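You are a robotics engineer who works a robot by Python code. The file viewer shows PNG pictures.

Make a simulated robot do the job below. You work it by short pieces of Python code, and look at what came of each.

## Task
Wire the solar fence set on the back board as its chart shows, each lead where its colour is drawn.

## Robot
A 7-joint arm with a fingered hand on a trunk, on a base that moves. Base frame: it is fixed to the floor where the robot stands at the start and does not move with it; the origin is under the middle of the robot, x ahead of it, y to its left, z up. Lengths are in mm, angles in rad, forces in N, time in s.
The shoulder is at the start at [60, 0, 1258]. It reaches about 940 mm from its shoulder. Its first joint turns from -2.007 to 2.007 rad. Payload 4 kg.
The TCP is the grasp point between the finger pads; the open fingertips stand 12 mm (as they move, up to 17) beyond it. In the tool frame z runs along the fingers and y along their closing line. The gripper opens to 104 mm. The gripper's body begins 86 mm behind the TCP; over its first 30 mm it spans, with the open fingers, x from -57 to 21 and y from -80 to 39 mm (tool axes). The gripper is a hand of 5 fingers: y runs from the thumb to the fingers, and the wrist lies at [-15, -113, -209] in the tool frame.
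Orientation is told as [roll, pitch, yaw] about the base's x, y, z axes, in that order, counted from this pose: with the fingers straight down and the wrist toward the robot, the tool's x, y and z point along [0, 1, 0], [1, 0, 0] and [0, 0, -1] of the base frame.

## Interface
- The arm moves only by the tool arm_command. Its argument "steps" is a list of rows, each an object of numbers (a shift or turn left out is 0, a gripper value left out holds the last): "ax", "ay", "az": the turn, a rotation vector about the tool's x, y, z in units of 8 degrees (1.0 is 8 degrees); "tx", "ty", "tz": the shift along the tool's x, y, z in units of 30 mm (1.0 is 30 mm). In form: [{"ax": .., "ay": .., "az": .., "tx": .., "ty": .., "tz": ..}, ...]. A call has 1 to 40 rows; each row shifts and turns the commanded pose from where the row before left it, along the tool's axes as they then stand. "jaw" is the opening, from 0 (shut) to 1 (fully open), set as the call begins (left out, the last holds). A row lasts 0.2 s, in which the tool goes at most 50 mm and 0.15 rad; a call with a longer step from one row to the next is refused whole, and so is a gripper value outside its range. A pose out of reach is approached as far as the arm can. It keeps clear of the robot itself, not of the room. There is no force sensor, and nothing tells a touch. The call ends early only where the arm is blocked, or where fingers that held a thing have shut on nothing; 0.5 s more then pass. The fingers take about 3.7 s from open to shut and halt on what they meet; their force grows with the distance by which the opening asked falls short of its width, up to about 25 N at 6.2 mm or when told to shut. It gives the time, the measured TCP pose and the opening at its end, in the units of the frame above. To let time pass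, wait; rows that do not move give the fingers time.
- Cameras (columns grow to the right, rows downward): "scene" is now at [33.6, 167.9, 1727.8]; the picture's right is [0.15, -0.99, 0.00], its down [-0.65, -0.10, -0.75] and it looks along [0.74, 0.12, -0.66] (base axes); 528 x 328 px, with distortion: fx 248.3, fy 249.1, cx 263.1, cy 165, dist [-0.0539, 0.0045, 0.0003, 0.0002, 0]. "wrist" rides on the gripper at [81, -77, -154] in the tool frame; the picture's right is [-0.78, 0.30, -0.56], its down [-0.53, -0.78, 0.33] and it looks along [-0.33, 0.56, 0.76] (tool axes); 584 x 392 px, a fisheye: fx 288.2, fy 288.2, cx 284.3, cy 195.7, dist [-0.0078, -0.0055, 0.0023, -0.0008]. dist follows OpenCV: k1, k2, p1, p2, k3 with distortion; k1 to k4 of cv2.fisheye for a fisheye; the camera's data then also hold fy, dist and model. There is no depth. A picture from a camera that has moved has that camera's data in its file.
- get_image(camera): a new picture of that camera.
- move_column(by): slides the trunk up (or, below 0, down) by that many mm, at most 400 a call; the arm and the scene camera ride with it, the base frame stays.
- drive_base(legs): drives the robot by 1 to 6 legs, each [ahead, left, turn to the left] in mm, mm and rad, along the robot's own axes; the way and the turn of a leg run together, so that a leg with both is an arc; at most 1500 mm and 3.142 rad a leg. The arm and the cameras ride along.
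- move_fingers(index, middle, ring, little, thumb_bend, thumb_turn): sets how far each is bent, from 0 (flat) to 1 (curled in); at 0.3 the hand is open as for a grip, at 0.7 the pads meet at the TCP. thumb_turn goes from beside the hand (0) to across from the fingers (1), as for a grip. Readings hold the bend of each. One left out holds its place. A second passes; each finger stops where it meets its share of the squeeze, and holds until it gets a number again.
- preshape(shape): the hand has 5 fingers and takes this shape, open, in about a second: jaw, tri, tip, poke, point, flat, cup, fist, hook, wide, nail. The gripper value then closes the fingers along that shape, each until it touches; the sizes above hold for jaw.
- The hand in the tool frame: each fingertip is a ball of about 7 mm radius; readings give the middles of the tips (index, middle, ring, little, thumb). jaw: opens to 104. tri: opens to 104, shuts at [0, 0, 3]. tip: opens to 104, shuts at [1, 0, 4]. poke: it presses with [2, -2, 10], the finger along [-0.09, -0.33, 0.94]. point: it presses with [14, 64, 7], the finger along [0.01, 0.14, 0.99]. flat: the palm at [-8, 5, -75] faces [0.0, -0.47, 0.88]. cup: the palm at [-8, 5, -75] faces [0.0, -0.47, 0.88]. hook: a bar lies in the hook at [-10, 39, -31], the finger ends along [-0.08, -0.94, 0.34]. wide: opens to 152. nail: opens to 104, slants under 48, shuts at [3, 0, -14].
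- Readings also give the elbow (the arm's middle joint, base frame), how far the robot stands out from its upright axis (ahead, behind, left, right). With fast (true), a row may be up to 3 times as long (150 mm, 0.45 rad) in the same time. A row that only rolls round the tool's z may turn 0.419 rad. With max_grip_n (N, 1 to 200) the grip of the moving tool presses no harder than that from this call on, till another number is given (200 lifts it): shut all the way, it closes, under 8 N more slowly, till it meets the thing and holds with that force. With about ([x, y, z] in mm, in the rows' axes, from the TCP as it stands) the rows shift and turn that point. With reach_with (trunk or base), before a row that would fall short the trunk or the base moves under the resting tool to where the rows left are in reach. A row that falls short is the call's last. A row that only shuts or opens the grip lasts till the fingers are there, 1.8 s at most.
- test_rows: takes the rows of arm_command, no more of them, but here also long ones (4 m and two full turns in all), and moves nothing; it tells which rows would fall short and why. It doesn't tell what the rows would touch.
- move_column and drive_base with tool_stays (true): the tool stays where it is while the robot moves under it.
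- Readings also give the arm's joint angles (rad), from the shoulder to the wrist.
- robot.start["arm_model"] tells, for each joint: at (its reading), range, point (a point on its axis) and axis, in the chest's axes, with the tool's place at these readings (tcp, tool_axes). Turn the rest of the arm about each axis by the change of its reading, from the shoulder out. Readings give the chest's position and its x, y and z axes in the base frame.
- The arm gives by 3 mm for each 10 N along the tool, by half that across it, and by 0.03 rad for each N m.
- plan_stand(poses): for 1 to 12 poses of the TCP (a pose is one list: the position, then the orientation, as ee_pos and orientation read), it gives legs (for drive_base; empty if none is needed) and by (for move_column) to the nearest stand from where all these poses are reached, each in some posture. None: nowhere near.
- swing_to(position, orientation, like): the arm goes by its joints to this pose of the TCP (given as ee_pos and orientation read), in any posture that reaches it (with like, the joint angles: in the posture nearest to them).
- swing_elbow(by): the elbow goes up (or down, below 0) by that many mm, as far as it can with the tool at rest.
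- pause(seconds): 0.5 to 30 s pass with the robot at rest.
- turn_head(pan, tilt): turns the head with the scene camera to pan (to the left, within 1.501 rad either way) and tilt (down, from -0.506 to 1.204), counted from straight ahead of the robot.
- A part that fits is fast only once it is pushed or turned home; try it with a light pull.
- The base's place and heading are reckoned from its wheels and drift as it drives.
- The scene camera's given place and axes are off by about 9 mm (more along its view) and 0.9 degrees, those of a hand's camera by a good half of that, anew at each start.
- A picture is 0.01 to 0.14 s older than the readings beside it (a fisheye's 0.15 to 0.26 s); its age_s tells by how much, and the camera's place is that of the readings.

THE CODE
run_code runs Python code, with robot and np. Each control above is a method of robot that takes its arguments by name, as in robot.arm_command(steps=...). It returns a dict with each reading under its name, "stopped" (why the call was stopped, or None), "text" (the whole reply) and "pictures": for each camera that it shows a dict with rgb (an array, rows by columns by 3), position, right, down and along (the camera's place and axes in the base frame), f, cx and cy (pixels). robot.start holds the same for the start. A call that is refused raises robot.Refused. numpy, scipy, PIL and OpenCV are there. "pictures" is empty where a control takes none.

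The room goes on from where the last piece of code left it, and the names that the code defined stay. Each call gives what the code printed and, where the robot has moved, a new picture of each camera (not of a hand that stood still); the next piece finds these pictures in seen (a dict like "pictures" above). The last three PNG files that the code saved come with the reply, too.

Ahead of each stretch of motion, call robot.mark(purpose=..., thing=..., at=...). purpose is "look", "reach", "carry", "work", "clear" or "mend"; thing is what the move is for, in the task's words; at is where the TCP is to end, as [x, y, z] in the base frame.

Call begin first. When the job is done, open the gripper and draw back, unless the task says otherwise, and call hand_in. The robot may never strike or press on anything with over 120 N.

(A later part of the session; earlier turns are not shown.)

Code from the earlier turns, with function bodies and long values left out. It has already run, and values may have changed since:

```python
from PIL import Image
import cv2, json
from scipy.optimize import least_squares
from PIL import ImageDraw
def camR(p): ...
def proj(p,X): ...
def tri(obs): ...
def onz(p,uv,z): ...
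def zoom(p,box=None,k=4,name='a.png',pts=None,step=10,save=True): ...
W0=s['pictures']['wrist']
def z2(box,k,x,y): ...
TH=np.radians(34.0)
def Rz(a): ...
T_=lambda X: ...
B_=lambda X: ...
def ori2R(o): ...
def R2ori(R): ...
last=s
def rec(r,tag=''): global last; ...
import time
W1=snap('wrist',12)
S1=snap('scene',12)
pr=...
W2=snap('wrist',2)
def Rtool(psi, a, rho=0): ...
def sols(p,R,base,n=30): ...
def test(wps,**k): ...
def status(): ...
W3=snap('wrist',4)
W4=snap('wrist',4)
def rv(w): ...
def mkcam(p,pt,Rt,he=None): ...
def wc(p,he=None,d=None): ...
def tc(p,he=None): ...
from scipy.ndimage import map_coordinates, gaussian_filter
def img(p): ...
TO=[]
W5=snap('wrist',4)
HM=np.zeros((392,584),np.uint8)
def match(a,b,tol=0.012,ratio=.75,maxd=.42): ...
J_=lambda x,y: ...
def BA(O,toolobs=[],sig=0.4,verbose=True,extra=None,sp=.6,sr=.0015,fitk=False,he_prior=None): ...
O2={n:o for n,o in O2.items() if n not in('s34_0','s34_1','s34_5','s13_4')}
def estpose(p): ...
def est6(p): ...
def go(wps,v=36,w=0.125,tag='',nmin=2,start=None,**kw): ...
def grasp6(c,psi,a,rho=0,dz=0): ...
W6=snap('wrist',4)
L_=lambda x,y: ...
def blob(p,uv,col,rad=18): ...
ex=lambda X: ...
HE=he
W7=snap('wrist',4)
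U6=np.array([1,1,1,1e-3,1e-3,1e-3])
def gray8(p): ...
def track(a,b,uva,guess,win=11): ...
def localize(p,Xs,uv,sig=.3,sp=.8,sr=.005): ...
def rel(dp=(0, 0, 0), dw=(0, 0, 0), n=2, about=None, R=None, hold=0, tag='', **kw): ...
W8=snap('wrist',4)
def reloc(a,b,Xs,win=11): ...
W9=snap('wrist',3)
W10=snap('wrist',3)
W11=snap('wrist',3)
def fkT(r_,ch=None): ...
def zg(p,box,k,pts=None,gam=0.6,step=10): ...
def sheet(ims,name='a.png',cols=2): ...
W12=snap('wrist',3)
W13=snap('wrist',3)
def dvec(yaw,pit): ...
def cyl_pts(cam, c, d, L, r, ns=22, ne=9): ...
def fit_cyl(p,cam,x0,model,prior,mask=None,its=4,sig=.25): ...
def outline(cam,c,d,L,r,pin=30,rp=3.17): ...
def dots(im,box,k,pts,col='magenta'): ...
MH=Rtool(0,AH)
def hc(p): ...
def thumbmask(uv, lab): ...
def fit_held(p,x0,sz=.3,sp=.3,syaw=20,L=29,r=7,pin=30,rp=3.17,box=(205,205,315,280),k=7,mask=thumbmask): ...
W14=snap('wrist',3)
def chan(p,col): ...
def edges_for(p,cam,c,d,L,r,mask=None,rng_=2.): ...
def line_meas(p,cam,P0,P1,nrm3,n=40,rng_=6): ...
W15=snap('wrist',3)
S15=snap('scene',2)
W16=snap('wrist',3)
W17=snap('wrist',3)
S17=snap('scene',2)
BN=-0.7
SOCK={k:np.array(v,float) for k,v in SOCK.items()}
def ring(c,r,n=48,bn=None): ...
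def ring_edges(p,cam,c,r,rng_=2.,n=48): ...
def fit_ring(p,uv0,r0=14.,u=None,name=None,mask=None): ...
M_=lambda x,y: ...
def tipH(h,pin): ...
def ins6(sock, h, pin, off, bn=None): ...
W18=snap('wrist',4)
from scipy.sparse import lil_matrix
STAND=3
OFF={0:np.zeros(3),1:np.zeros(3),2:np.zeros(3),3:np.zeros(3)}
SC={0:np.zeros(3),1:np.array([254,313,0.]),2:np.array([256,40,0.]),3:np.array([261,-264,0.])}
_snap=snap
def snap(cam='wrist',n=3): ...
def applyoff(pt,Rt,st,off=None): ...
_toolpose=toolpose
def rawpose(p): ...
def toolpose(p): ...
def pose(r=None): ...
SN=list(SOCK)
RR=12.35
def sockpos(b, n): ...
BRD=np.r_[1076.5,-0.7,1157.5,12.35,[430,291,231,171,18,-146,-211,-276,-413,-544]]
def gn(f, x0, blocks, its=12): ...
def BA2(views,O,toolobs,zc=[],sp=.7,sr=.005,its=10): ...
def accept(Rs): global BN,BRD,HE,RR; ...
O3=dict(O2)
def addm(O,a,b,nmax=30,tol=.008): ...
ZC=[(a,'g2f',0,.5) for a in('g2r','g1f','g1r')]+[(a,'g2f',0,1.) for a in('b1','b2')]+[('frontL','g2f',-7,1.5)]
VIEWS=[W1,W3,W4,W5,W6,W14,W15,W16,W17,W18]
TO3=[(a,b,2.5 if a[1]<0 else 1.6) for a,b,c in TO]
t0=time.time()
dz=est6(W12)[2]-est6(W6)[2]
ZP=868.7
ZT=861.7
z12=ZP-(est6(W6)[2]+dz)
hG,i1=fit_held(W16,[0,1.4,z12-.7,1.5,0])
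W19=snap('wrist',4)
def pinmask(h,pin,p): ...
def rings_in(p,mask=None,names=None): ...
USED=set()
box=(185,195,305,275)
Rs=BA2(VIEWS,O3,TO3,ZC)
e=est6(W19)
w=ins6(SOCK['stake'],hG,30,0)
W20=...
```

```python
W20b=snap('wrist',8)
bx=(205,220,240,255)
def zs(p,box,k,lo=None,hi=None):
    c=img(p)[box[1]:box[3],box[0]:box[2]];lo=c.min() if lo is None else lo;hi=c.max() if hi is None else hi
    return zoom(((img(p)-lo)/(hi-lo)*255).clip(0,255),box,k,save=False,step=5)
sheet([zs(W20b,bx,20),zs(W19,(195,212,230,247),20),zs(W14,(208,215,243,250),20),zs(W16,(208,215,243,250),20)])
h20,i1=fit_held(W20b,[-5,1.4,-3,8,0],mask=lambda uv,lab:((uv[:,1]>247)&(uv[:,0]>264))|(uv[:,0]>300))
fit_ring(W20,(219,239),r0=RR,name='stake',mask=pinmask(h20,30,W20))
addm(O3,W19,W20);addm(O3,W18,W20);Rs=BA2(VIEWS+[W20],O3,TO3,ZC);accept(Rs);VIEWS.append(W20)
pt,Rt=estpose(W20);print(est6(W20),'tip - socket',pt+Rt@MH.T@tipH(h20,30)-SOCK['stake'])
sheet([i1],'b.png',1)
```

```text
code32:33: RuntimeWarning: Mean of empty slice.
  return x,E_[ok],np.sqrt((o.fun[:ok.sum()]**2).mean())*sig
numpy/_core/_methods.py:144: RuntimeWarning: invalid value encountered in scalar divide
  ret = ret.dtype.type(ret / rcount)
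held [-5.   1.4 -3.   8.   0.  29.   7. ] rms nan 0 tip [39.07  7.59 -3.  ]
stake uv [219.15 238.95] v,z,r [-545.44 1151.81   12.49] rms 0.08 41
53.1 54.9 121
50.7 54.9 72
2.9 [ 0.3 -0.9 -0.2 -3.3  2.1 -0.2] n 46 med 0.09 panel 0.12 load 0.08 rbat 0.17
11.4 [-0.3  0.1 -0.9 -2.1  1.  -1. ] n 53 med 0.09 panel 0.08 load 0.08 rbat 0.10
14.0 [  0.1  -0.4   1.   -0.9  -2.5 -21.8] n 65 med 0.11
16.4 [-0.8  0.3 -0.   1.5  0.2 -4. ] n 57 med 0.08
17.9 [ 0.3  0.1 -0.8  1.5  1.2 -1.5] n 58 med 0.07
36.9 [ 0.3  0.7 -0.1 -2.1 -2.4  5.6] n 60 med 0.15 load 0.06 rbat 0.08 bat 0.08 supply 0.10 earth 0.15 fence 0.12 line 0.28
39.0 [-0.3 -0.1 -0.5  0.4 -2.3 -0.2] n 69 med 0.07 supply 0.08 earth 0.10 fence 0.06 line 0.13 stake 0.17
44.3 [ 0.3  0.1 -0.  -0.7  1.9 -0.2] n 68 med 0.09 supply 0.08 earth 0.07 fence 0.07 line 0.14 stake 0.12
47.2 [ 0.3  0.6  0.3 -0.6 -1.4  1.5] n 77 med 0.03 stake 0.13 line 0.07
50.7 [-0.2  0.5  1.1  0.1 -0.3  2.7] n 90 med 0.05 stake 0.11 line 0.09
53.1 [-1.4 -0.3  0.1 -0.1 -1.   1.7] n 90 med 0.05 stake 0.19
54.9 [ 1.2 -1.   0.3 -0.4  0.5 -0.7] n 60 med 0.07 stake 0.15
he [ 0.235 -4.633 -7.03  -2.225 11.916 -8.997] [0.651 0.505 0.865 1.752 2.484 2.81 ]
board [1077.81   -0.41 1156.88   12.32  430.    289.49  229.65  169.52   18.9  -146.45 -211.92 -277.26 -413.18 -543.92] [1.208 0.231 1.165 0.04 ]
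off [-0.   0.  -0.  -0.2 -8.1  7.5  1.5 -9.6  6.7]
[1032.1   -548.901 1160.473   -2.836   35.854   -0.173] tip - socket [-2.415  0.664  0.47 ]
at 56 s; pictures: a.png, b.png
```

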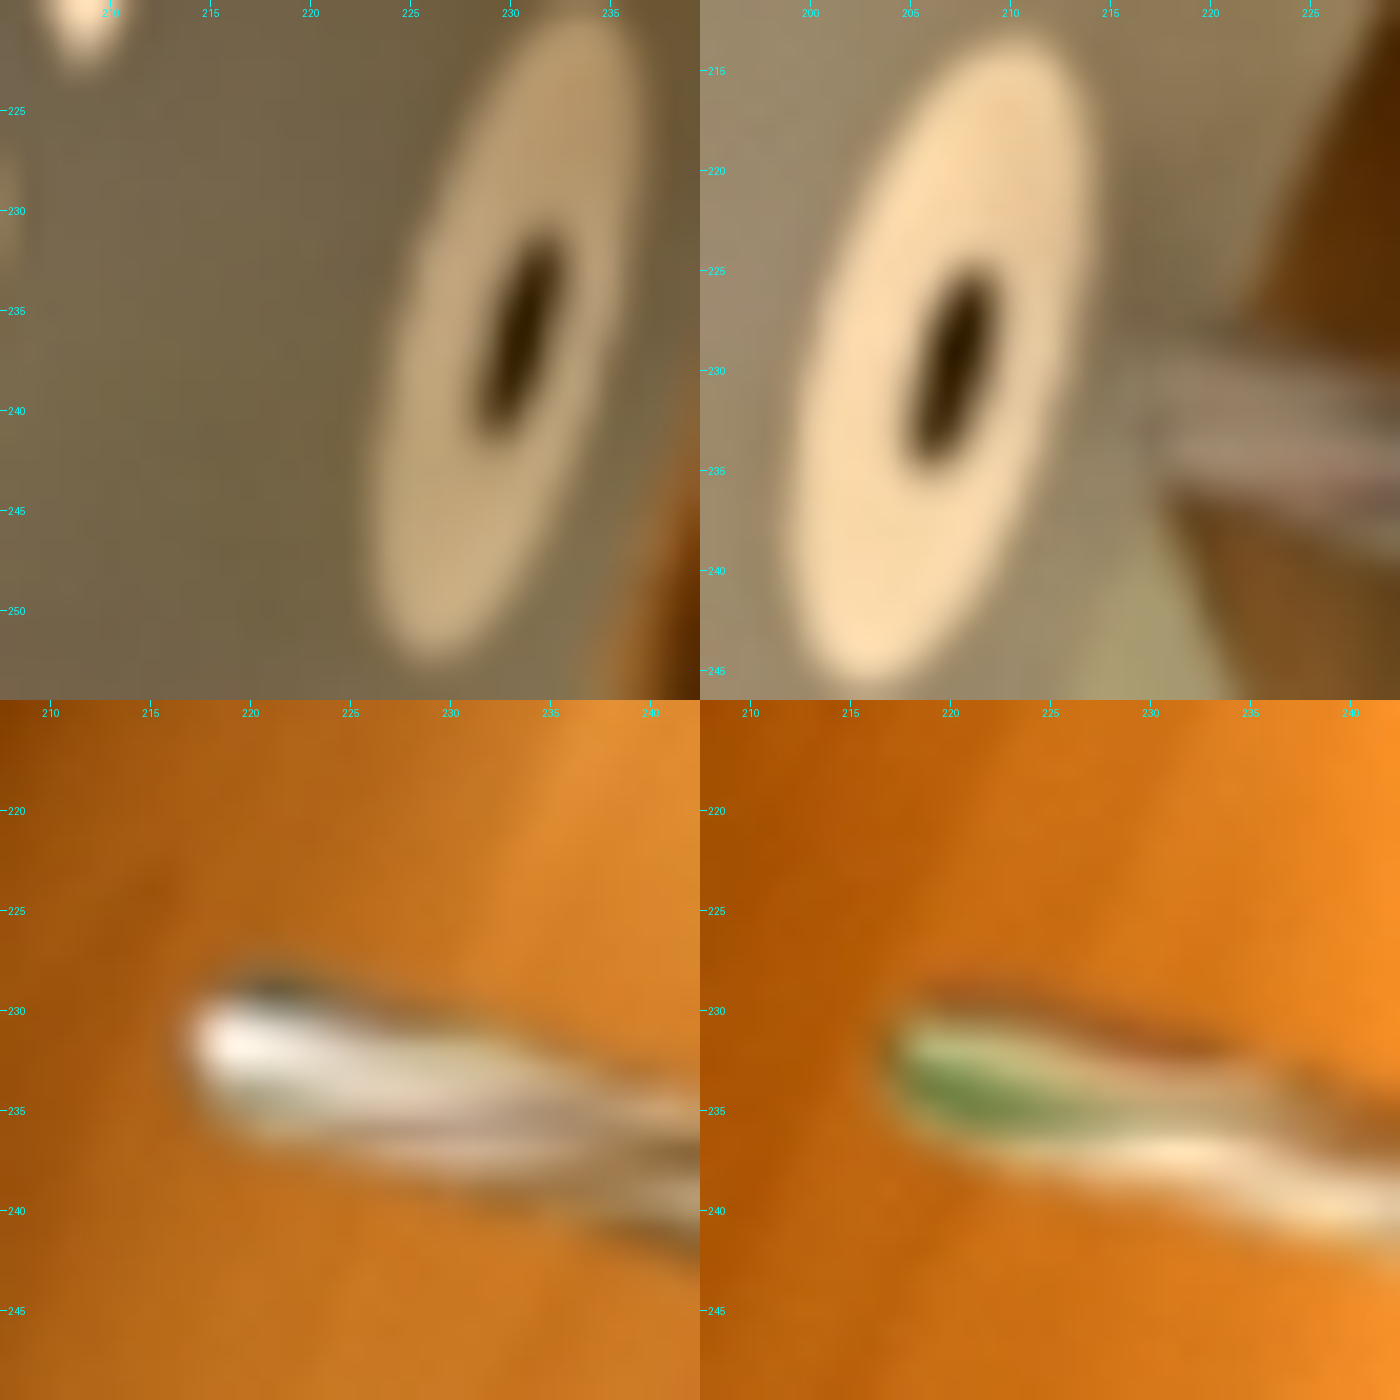

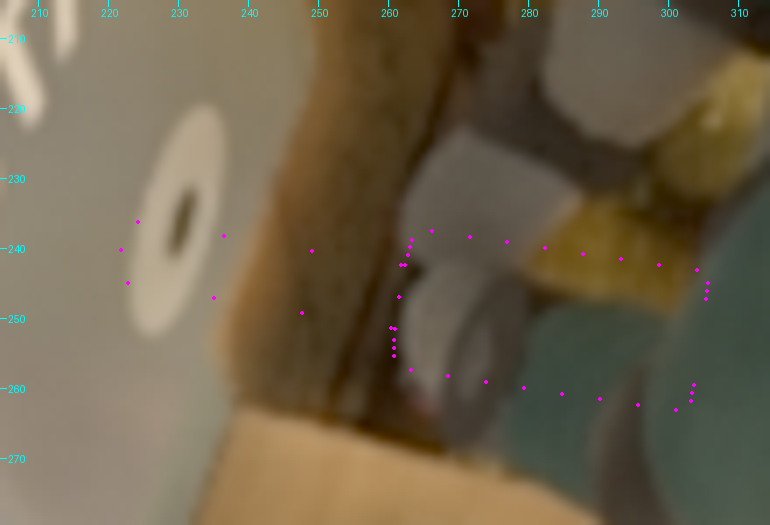

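```python
S21=snap('scene',2);W21=snap('wrist',2)
zoom(S21,(130,100,480,328),4,'a.png',step=20);zoom(W21,None,2,'b.png',step=50)
sheet([zs(W20,bx,20),zs(W20,(255,225,310,260),14)],'c.png')
```

```text
at 56 s; pictures: a.png, b.png, c.png
```

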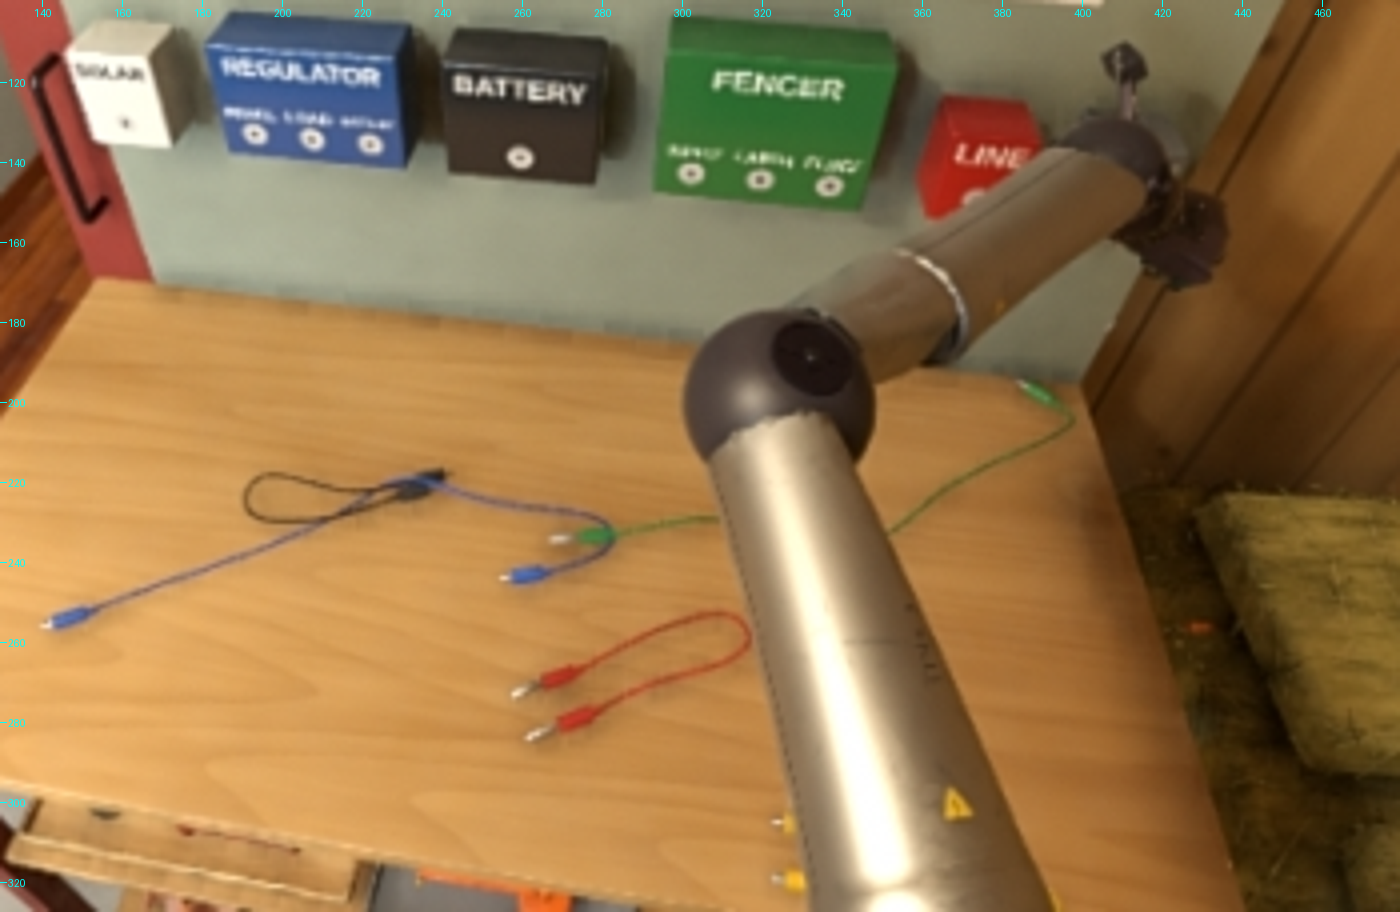

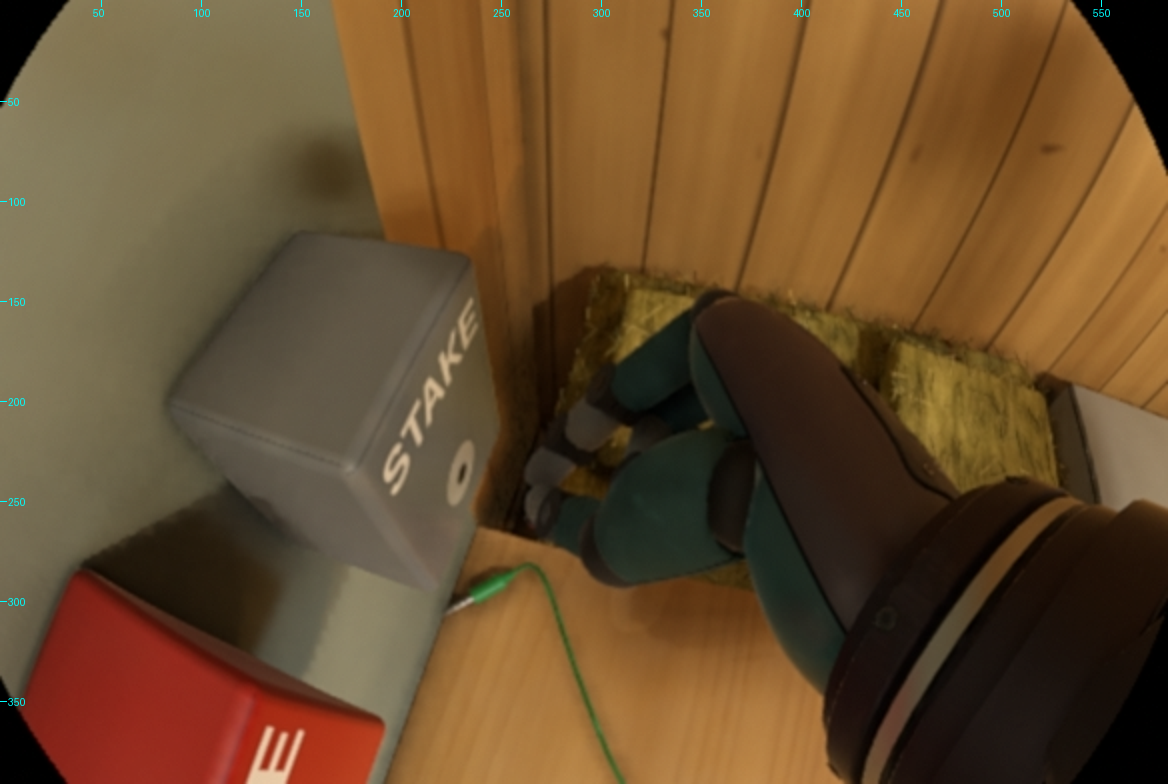

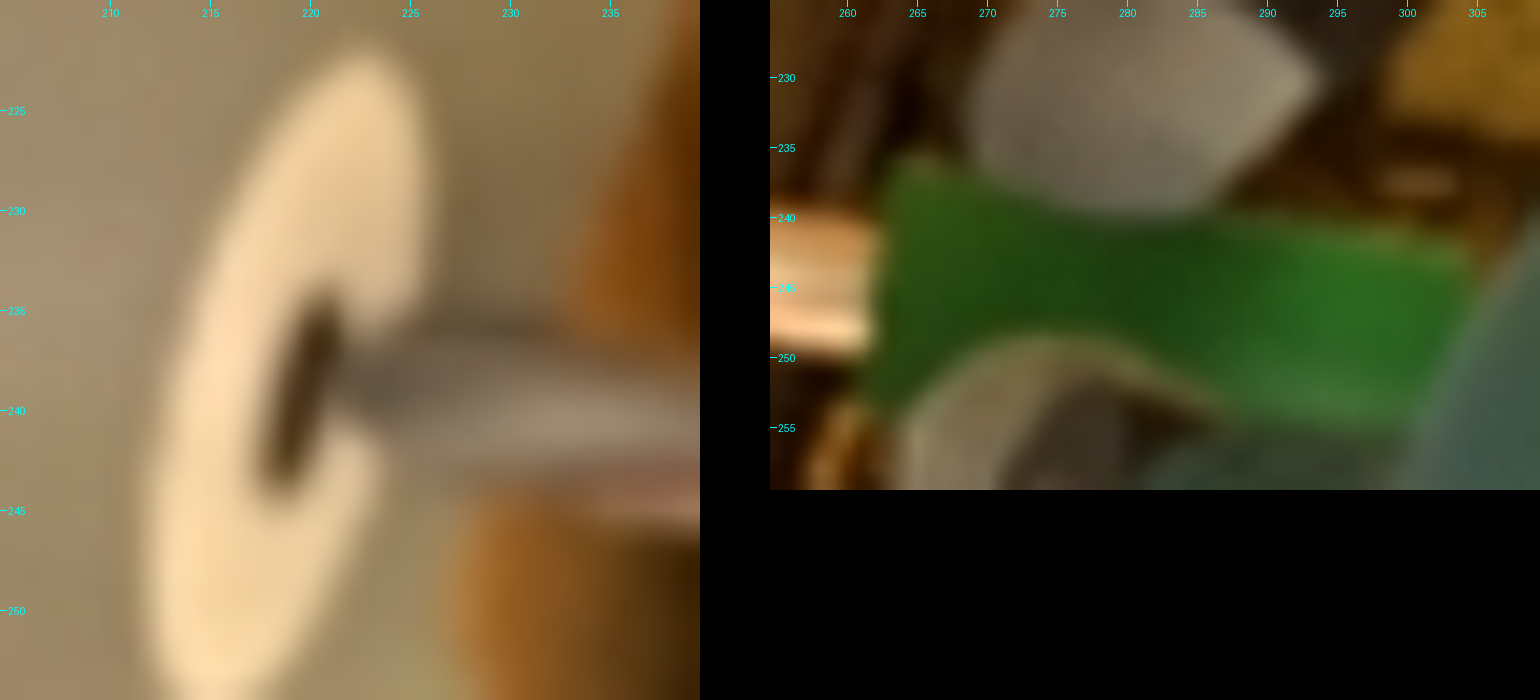

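```python
def strip(p,h,k=14,x0=-22,x1=52,half=9,gam=.7,cam=None):
    # picture resampled in the plug's own plane (mm), assuming pose h
    cam=cam or hc(p);c=h[:3];d=dvec(h[3],h[4]);w=cam['position']-c;e1=w-(w@d)*d;e1/=np.linalg.norm(e1);e2=np.cross(d,e1)
    xs=np.arange(x1,x0,-1/k);ys=np.arange(half,-half,-1/k)
    P=c+xs[None,:,None]*d+ys[:,None,None]*e2;uv=proj(cam,P.reshape(-1,3)).reshape(len(ys),len(xs),2).astype(np.float32)
    a=cv2.remap(img(p),uv[...,0],uv[...,1],cv2.INTER_CUBIC);a=255*(a.clip(0,255)/a.max())**gam
    im=Image.fromarray(a.astype(np.uint8));dr=ImageDraw.Draw(im)
    for x in range(-20,x1,5): dr.line([(x1-x)*k,0,(x1-x)*k,14],fill='cyan');dr.text(((x1-x)*k+2,2),str(x),fill='cyan');dr.ellipse([(x1-x)*k-1,half*k-1,(x1-x)*k+1,half*k+1],fill='magenta')
    return im
h20,i1=fit_held(W20,[-5,1.4,-3,8,0],mask=lambda uv,lab:((uv[:,1]>247)&(uv[:,0]>264))|(uv[:,0]>300))
ims=[]
for p,x0 in((W12,[1,1,-2,6,0]),(W13,[1,1,-2.7,0,0]),(W14,[1,1,-2.7,1,0]),(W16,[1,1,-2.7,1,0]),(W17,[1,1,-2.7,1,0]),(W18,[1,1,-2.7,1,0]),(W19,[1,1,-2.7,1,0])):
    h,_=fit_held(p,x0);ims.append(strip(p,h,k=11))
ims.append(strip(W20,h20,k=11))
for p in (W5,W7):
    md=lambda x:(np.r_[x[:2],ZP],dvec(x[2],0),x[3],x[4])
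    x,E_,e=fit_cyl(p,wc(p),[729.2,218.7,240.5,29,7],md,lambda x:[]);print(x,e)
    ims.append(strip(p,np.r_[x[:2],ZP,x[2],0],k=11,cam=wc(p)))
sheet(ims)
```

```text
held [-4.36  0.16 -3.02  9.64  0.05 29.    6.07] rms 0.53 32 tip [39.51  7.61 -2.98]
held [ 1.32  0.81 -2.02  5.95  0.03 28.95  6.61] rms 0.37 37 tip [45.58  5.43 -2.  ]
held [ 0.88  1.25 -2.75  0.33  0.05 28.45  6.63] rms 0.17 37 tip [45.38  1.51 -2.71]
held [ 0.65  1.1  -2.75  1.3   0.04 28.6   6.47] rms 0.19 37 tip [45.14  2.11 -2.72]
held [ 0.66  1.29 -2.75  1.41  0.04 28.32  6.36] rms 0.24 37 tip [45.15  2.39 -2.72]
held [ 0.06  1.49 -2.69  0.81  0.05 29.96  6.58] rms 0.42 37 tip [44.55  2.12 -2.65]
held [ 1.06  2.   -2.75  0.01  0.07 28.43  6.56] rms 0.27 38 tip [45.56  2.01 -2.7 ]
held [ 0.98  1.85 -2.71  0.75  0.06 29.13  6.46] rms 0.47 38 tip [45.47  2.44 -2.66]
[728.573 218.963 239.537  29.199   6.908] 0.171610794757512
[729.205 218.629 239.275  28.923   6.795] 0.28164552475163684
at 56 s; pictures: a.png
```

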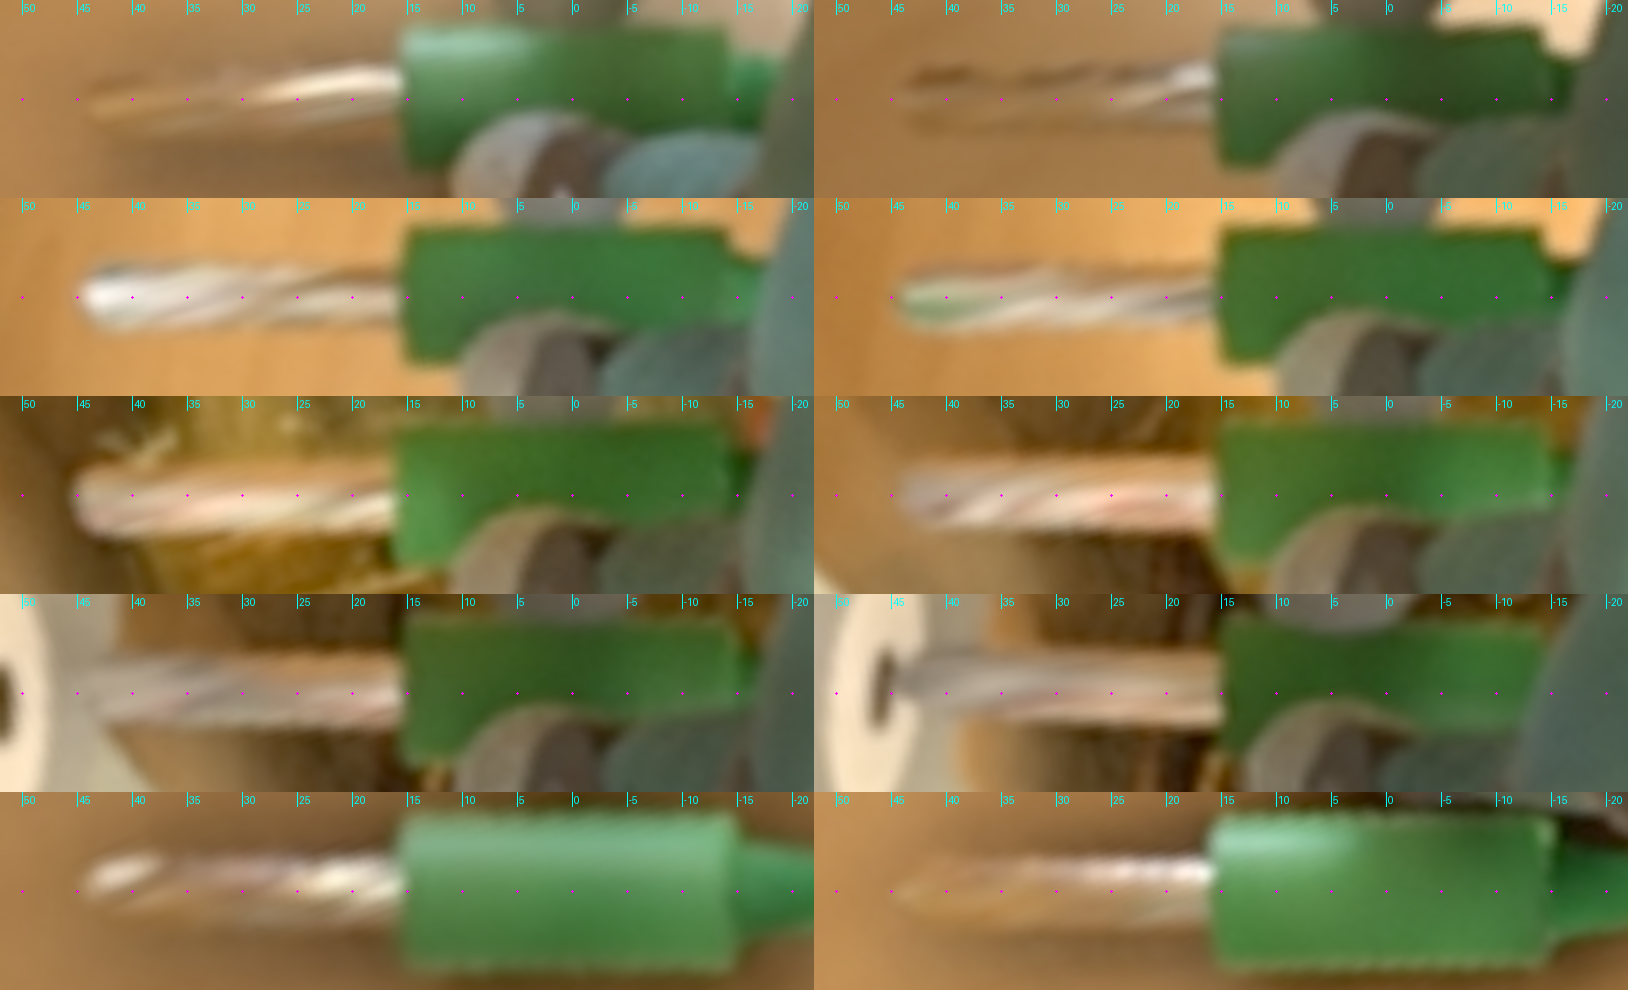

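```python
rec(robot.pause(seconds=.5));status()
W21=snap('wrist',3)
def loc_rings(p,extraX=None,extraUV=None,sp=.8,sr=.004):
    def f(d):
        c=wc(p,d=d*U6);res=[d*U6/[sp,sp,sp,sr,sr,sr]]
        for n,g in p['rings'].items(): res.append(((proj(c,ring(SOCK[n],RR))-g['E'])*g['n']).sum(1)[g['ok']]/.4)
        return np.concatenate(res)
    o=least_squares(f,np.zeros(6),loss='soft_l1');p['d']=o.x*U6;print('d',o.x.round(2))
rings_in(W21);loc_rings(W21)
def fit_table(p,uf,ur,L=29,r=6.6,pin=30,rp=3.17,mask=None,z=None,k=9,free=(1.,.3)):
    c=wc(p);z=ZT+r+.3 if z is None else z;a=onz(c,np.array(uf,float),z);b=onz(c,np.array(ur,float),z)
    x0=np.r_[(a+b)[:2]/2,np.degrees(np.arctan2(a[1]-b[1],a[0]-b[0])),L,r]
    md=lambda x:(np.r_[x[:2],z],dvec(x[2],0),x[3],x[4])
    x,E_,e=fit_cyl(p,c,x0,md,lambda x:(x-x0)/[4,4,8,*free],mask=mask);print('plug',x.round(2),'from',x0[:3].round(1),'rms',round(e,2),len(E_))
    pts=outline(c,*md(x),pin,rp);box=(*(pts.min(0)-15).round(),*(pts.max(0)+15).round())
    return np.r_[x[:2],z,x[2],0,x[3:]],dots(zg(p,box,k),box,k,pts)
g,im=fit_table(W21,(236,298),(254,289));sheet([im],cols=1)
hov=grasp6(g[:3],g[3],36,dz=30);print(hov)
print(robot.plan_stand(poses=[list(B_(hov[:3]-[0,0,32]))+list(R2ori(Rz(TH)@Rtool(*hov[3:])))])['text'])
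for q in sols(hov[:3]-[0,0,32],Rtool(*hov[3:]),np.array([263,-274,1150]),8): print(q.round(2))
```

```text
t 56.7 pose [1037.4 -544.7 1160.2   -2.4   36.3   -0.2] gap 0.0 q [-0.278, 1.37, -1.428, 1.049, 1.105, 0.695, 1.175] elbow [ 650. -180. 1329.] chest [ 260. -265. 1257.]
stake uv [229.75 235.99] v,z,r [-546.66 1152.38   12.48] rms 0.12 48
d [ 1.28  1.04  0.75  0.08 -0.14 -0.75]
plug [1112.34 -575.87   48.33   29.89    6.56] from [1109.2 -577.5   44.8] rms 0.17 56
[1111.491 -577.873  901.432   48.333   36.       0.   ]
legs: None
by: None
at 57 s; pictures: scene, wrist, a.png
```

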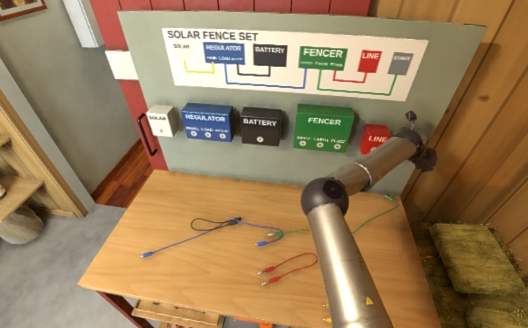

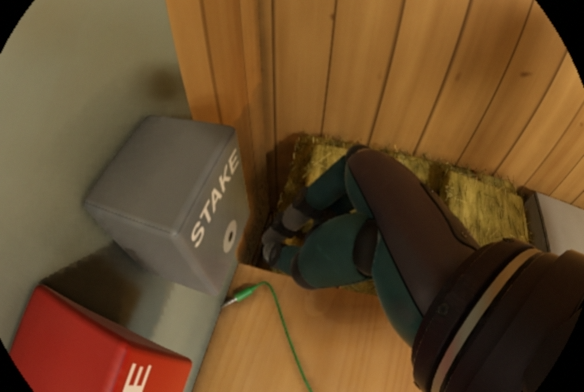

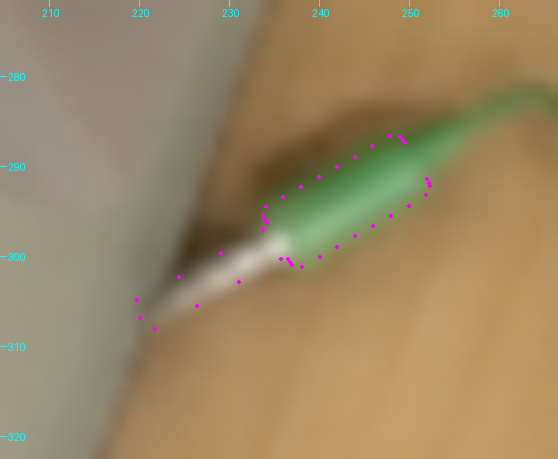

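```python
SE=np.zeros(6)
def scam(p,se=None):
    se=SE if se is None else se
    pt,Rt=applyoff(T_(p['position']),Rz(-TH)@camR(p),p['st'])
    q={k:p[k] for k in('f','fy','cx','cy','dist','model','rgb')};q['position']=pt+Rt@se[:3];q['right'],q['down'],q['along']=(Rt@rv(se[3:])).T;return q
S1['st']=1;S15['st']=2;S17['st']=3
def sring(p,uv):
    g=img(p).min(2);u0,v0=np.round(uv).astype(int);best=None
    gg=gaussian_filter(g,.6)
    a=np.linspace(0,2*np.pi,12,endpoint=False)
    G_=np.array([(u0+i,v0+j) for i in np.arange(-5,5.1,.25) for j in np.arange(-5,5.1,.25)])
    f=lambda r:np.array([map_coordinates(gg,[G_[:,1]+.8*r*np.sin(t),G_[:,0]+r*np.cos(t)],order=1) for t in a])
    sc=f(2).min(0)-f(4.5).mean(0);return G_[sc.argmax()]
obs=[]
for p,ns in((S1,SN[1:8]),(S15,SN[1:7]+['line','stake']),(S17,SN[1:9])):
    for n in ns: obs.append((p,SOCK[n].copy(),sring(p,proj(scam(p),SOCK[n]))))
XX=Rs['X']
for n,Xp in(('b1',XX['b1']),('b2',XX['b2']),('g1',(XX['g1f']+XX['g1r'])/2),('g2',(XX['g2f']+XX['g2r'])/2),('k2',XX['k2']),('frontL',XX['frontL'])): obs.append((S1,Xp,pr[n][1]))
o=least_squares(lambda x:np.r_[x/[9,9,12,16,16,16],np.concatenate([(proj(scam(p,x*U6),Xp)-uv)/.4 for p,Xp,uv in obs])],np.zeros(6),loss='soft_l1');SE=o.x*U6;print(o.x,np.median(np.abs(o.fun[6:]))*.4,np.abs(o.fun[6:]).max()*.4)
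N_=lambda x,y:z2((130,100),4,x,y);c=scam(S21)
for n,uv in {'g1':N_(594,537),'g1tip':N_(549,539),'b2':N_(530,575),'b2tip':N_(501,578),'b1':N_(70,617),'k':N_(415,490),'r1':N_(556,678),'r1t':N_(512,694),'r2':N_(575,719),'r2t':N_(526,738),'rloop':N_(750,635),'g2':N_(1040,395),'corner':N_(1080,385)}.items(): print(n,onz(c,uv,ZP).round())
```

```text
[-0.363  4.664  3.981 -0.448  5.687 -0.087] 0.24314016861958976 2.2487321952744423
g1 [855. -89. 869.]
g1tip [846. -45. 869.]
b2 [804. -32. 869.]
b2tip [797.  -5. 869.]
b1 [693. 386. 869.]
k [883. 100. 869.]
r1 [706. -70. 869.]
r1t [686. -34. 869.]
r2 [672. -91. 869.]
r2t [650. -52. 869.]
rloop [ 772. -241.  869.]
g2 [1111. -576.  869.]
corner [1134. -627.  869.]
at 57 s; pictures: none, as the robot has not moved
```

```python
robot.mark(purpose='mend',thing='green lead',at=B_([855,-89,870]).round().tolist())
go([[965,-470,1130,8,36,0],[865,-140,965,75,36,0]],jaw=0.26)
W22=snap('wrist',3)
zoom(W22,(100,130,400,392),5,'a.png',step=20)
```

```text
t 60.5 pose [ 866.1 -139.7  965.8   74.8   36.     0.2] gap 28.1 q [-0.911, 1.435, -1.054, 1.85, 2.588, 1.051, -0.976] elbow [ 535.    3. 1307.] chest [ 261. -263. 1258.]
   err [ 1.14  0.28  0.8  -0.16 -0.02  0.17]
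at 60 s; pictures: scene, wrist, a.png
```

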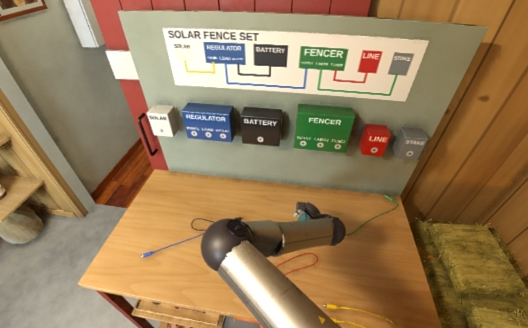

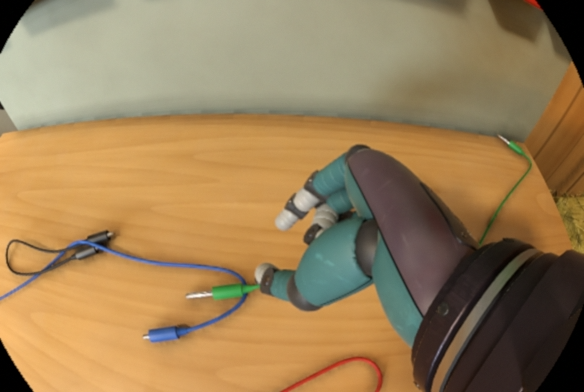

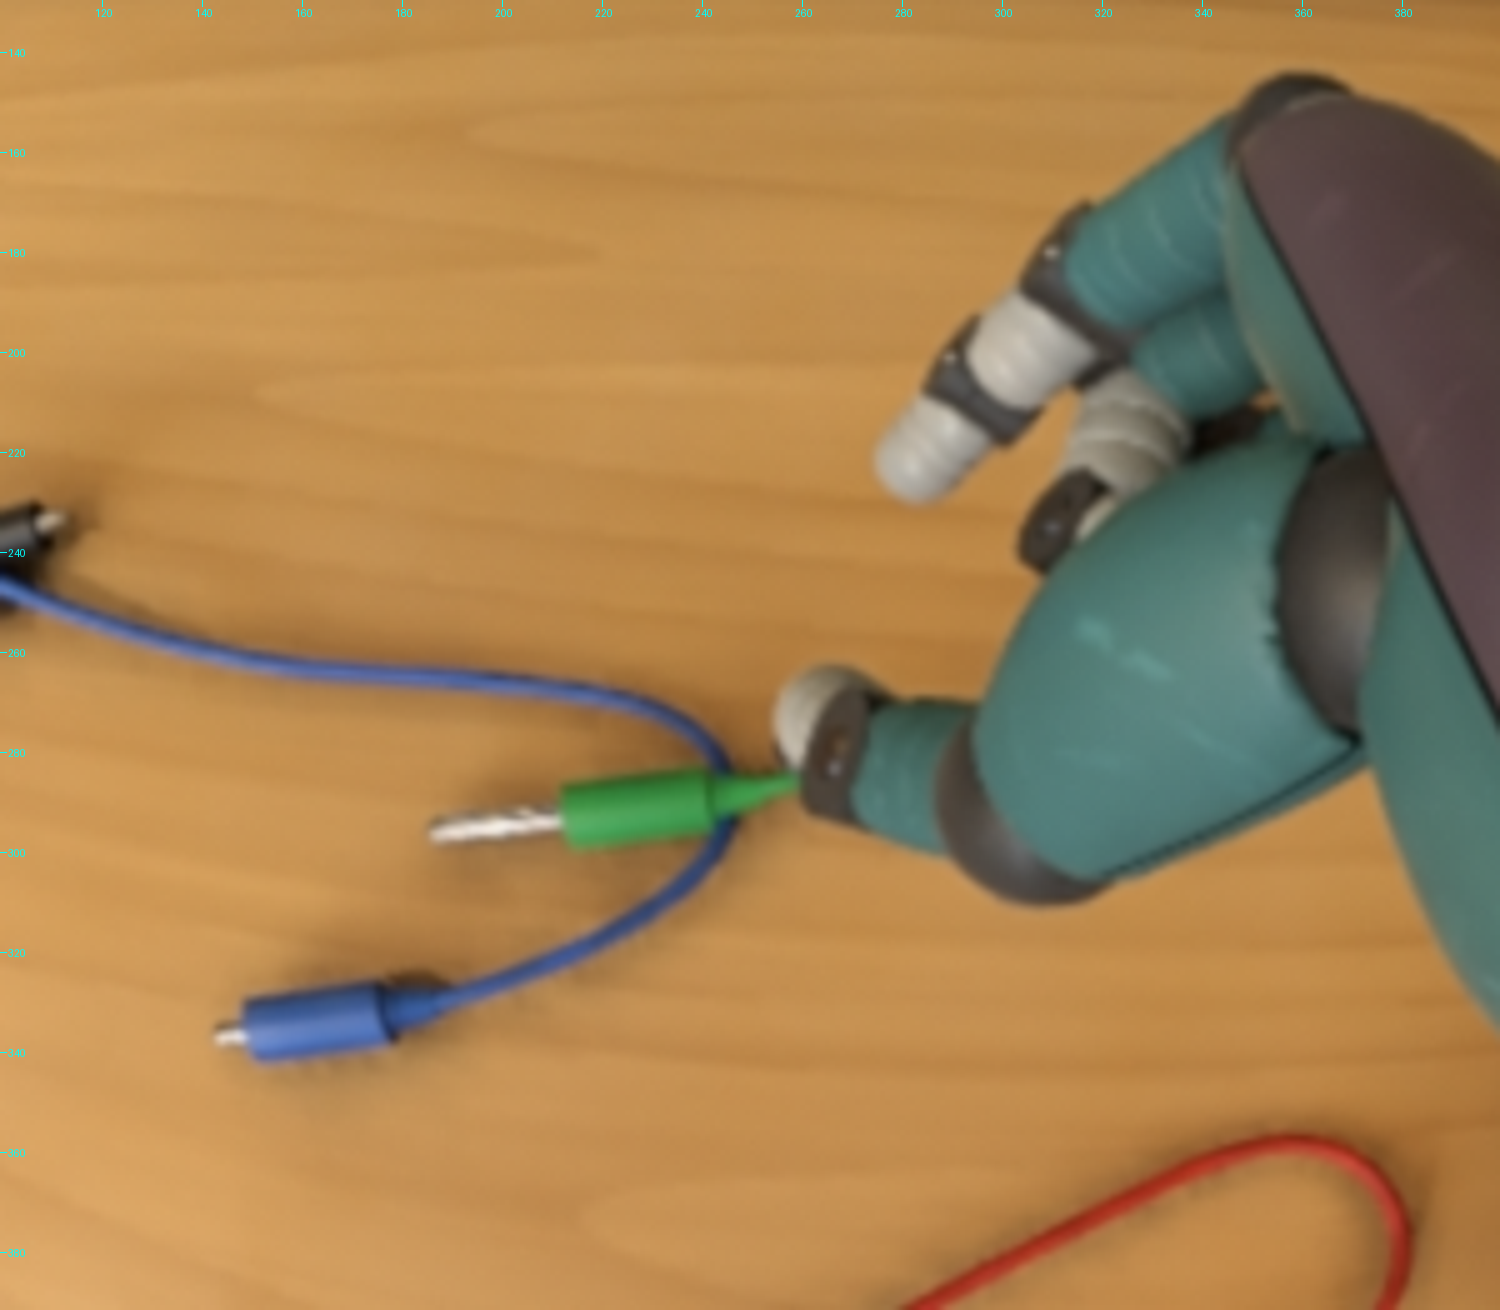

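```python
Q_=lambda x,y:z2((100,130),5,x,y)
g,im=fit_table(W22,Q_(563,820),Q_(710,800))
def ortho(p,c,psi,half=(60,45),k=7,z=None,cam=None,gam=.8):
    cam=cam or wc(p);z=ZT+2 if z is None else z
    xs=np.arange(half[0],-half[0],-1/k);ys=np.arange(-half[1],half[1],1/k)
    P=np.r_[c[:2],z]+xs[None,:,None]*dvec(psi,0)+ys[:,None,None]*dvec(psi+90,0);uv=proj(cam,P.reshape(-1,3)).reshape(len(ys),len(xs),2).astype(np.float32)
    a=cv2.remap(img(p),uv[...,0],uv[...,1],cv2.INTER_CUBIC);im=Image.fromarray((255*(a.clip(0,255)/255)**gam).astype(np.uint8));dr=ImageDraw.Draw(im)
    st=10 if k>3 else 50
    for x in range(-(half[0]//st)*st,half[0],st):
        dr.text(((half[0]-x)*k,2),str(x),fill='cyan')
        for y in range(-(half[1]//st)*st,half[1],st): dr.ellipse([(half[0]-x)*k-1,(y+half[1])*k-1,(half[0]-x)*k+1,(y+half[1])*k+1],fill='magenta')
    for y in range(-(half[1]//st)*st,half[1],st): dr.text((2,(y+half[1])*k),str(y),fill='cyan')
    return im
sheet([im,ortho(W22,g,g[3])])
COL='b';b2,im=fit_table(W22,Q_(250,1032),Q_(385,1012),pin=9,rp=2.5);COL='g'
zoom(W22,(0,215,130,305),10,'b.png')
hov=grasp6(g[:3],g[3],36,dz=18);test([hov,grasp6(g[:3],g[3],36,dz=-3),hov+[0,0,40,0,0,0],[760,-230,1200,70,36,0],[700,-380,1400,60,36,0]])
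```

```text
plug [858.21 -88.36 102.81  28.07   6.51] from [857.8 -88.3 103. ] rms 0.09 61
plug [805.1  -27.83 108.6   26.76   6.37] from [805.7 -28.3 108. ] rms 0.31 61
25 rows: every row is in reach
fingertips at the last pose, as now bent (base frame): [[809.0, 84.0, 1394.0], [785.0, 45.0, 1430.0], [783.0, 27.0, 1427.0], [782.0, 14.0, 1426.0], [765.0, 80.0, 1395.0]]
at 60 s; pictures: scene, wrist, a.png, b.png
```

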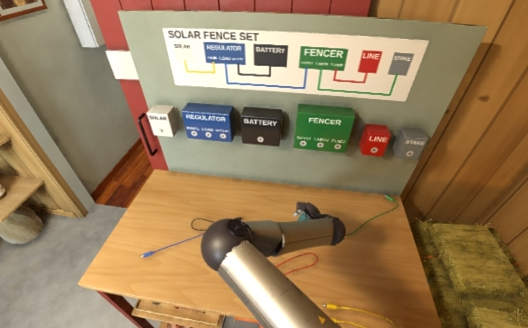

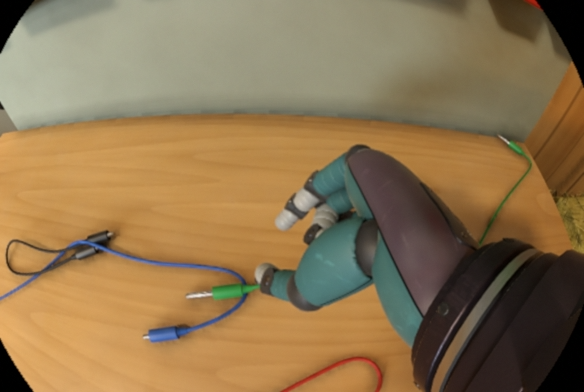

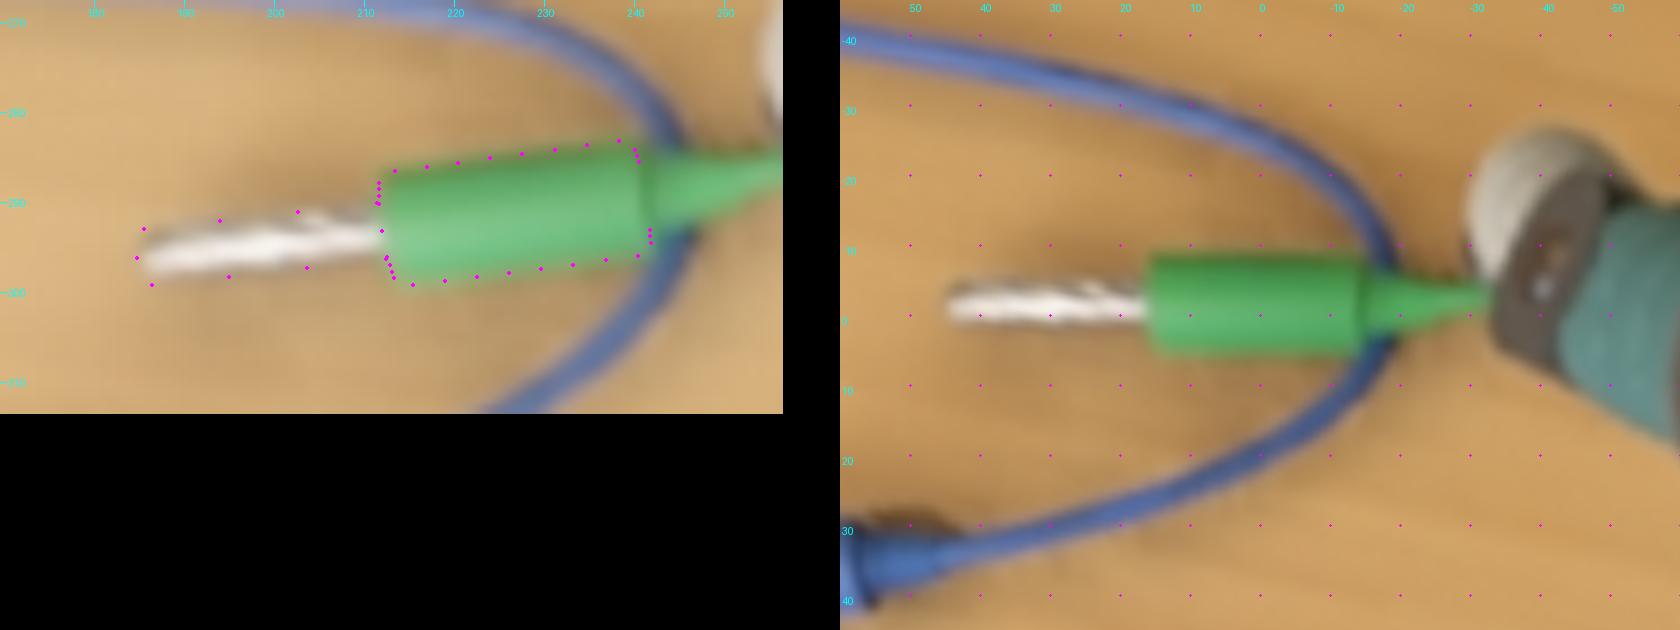

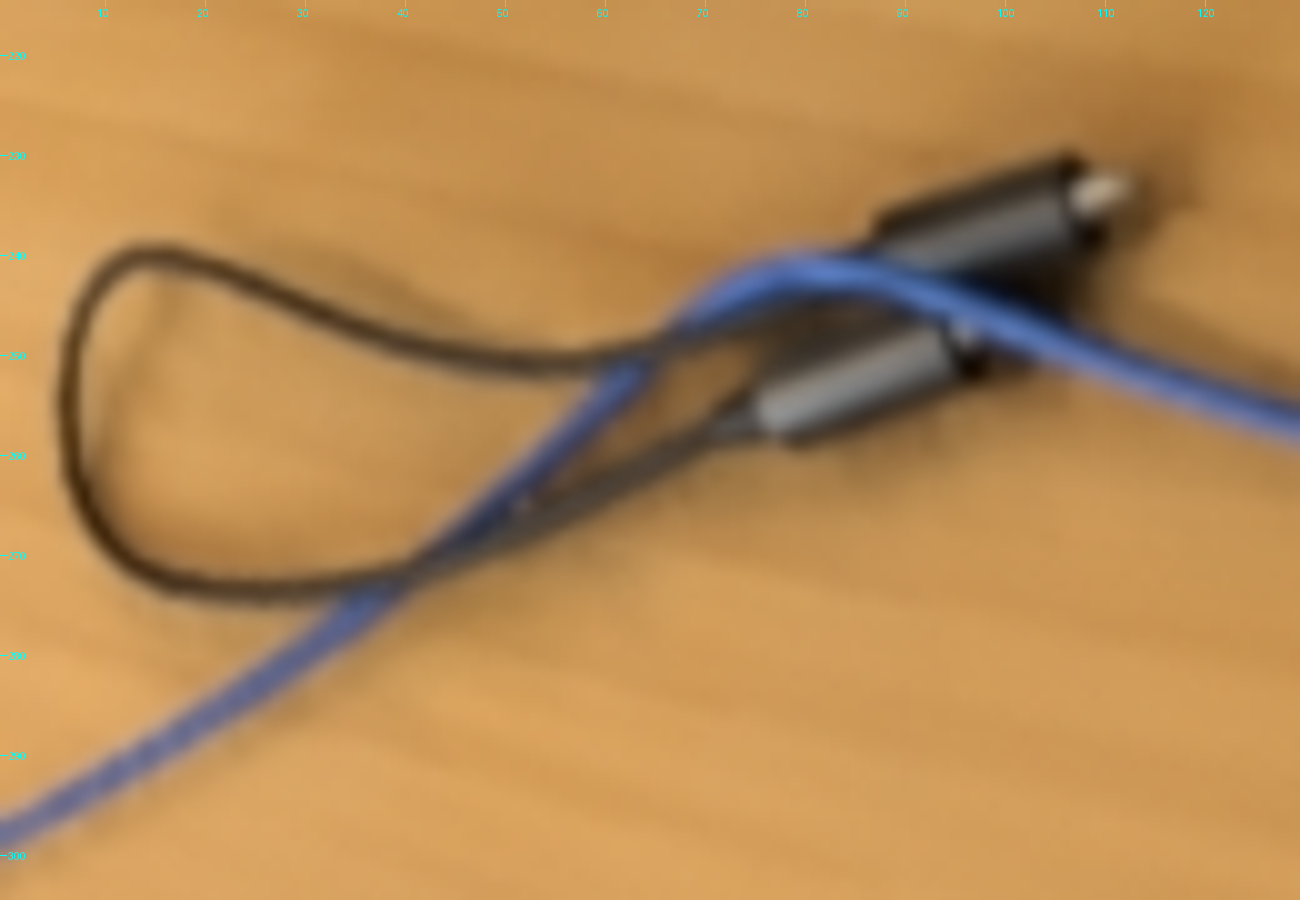

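```python
robot.mark(purpose='reach',thing='green lead',at=B_([858,-88,870]).round().tolist())
d_=dvec(g[3],0)
go([grasp6(g[:3]+10*d_,g[3],36,dz=18)],v=25,jaw=0.175,start=est6(W22))
W23=snap('wrist',3)
def refit(p,g,L=28,r=6.5,**k):
    c=wc(p);d=dvec(g[3],0)*L/2;return fit_table(p,proj(c,g[:3]+d),proj(c,g[:3]-d),L=L,r=r,z=g[2],**k)
def tmask(y0): return lambda uv,lab:((uv[:,1]>y0)&(uv[:,0]>256))|(uv[:,0]+.5*(uv[:,1]-250)>301)
g23,im=refit(W23,g,mask=tmask(253));print(last['fingertips']);sheet([im,zg(W23,(210,200,330,290),7)],cols=1)
```

```text
t 62.8 pose [855.7 -78.7 888.1 102.7  36.1  -0.2] gap 19.3 q [-0.801, 1.642, -1.016, 1.546, 2.553, 1.299, -1.194] elbow [ 568.  -17. 1234.] chest [ 260. -264. 1258.]
   err [-1.47  1.75 -1.33 -0.07  0.1  -0.23]
plug [858.3  -87.09 102.65  28.04   6.5 ] from [858.2 -88.4 102.8] rms 0.09 20
[[0.0, 16.7, 3.7], [-8.3, -3.3, -47.3], [-23.9, -7.3, -56.0], [-36.0, -7.7, -62.1], [0.2, -17.3, 2.8]]
at 63 s; pictures: scene, wrist, a.png
```

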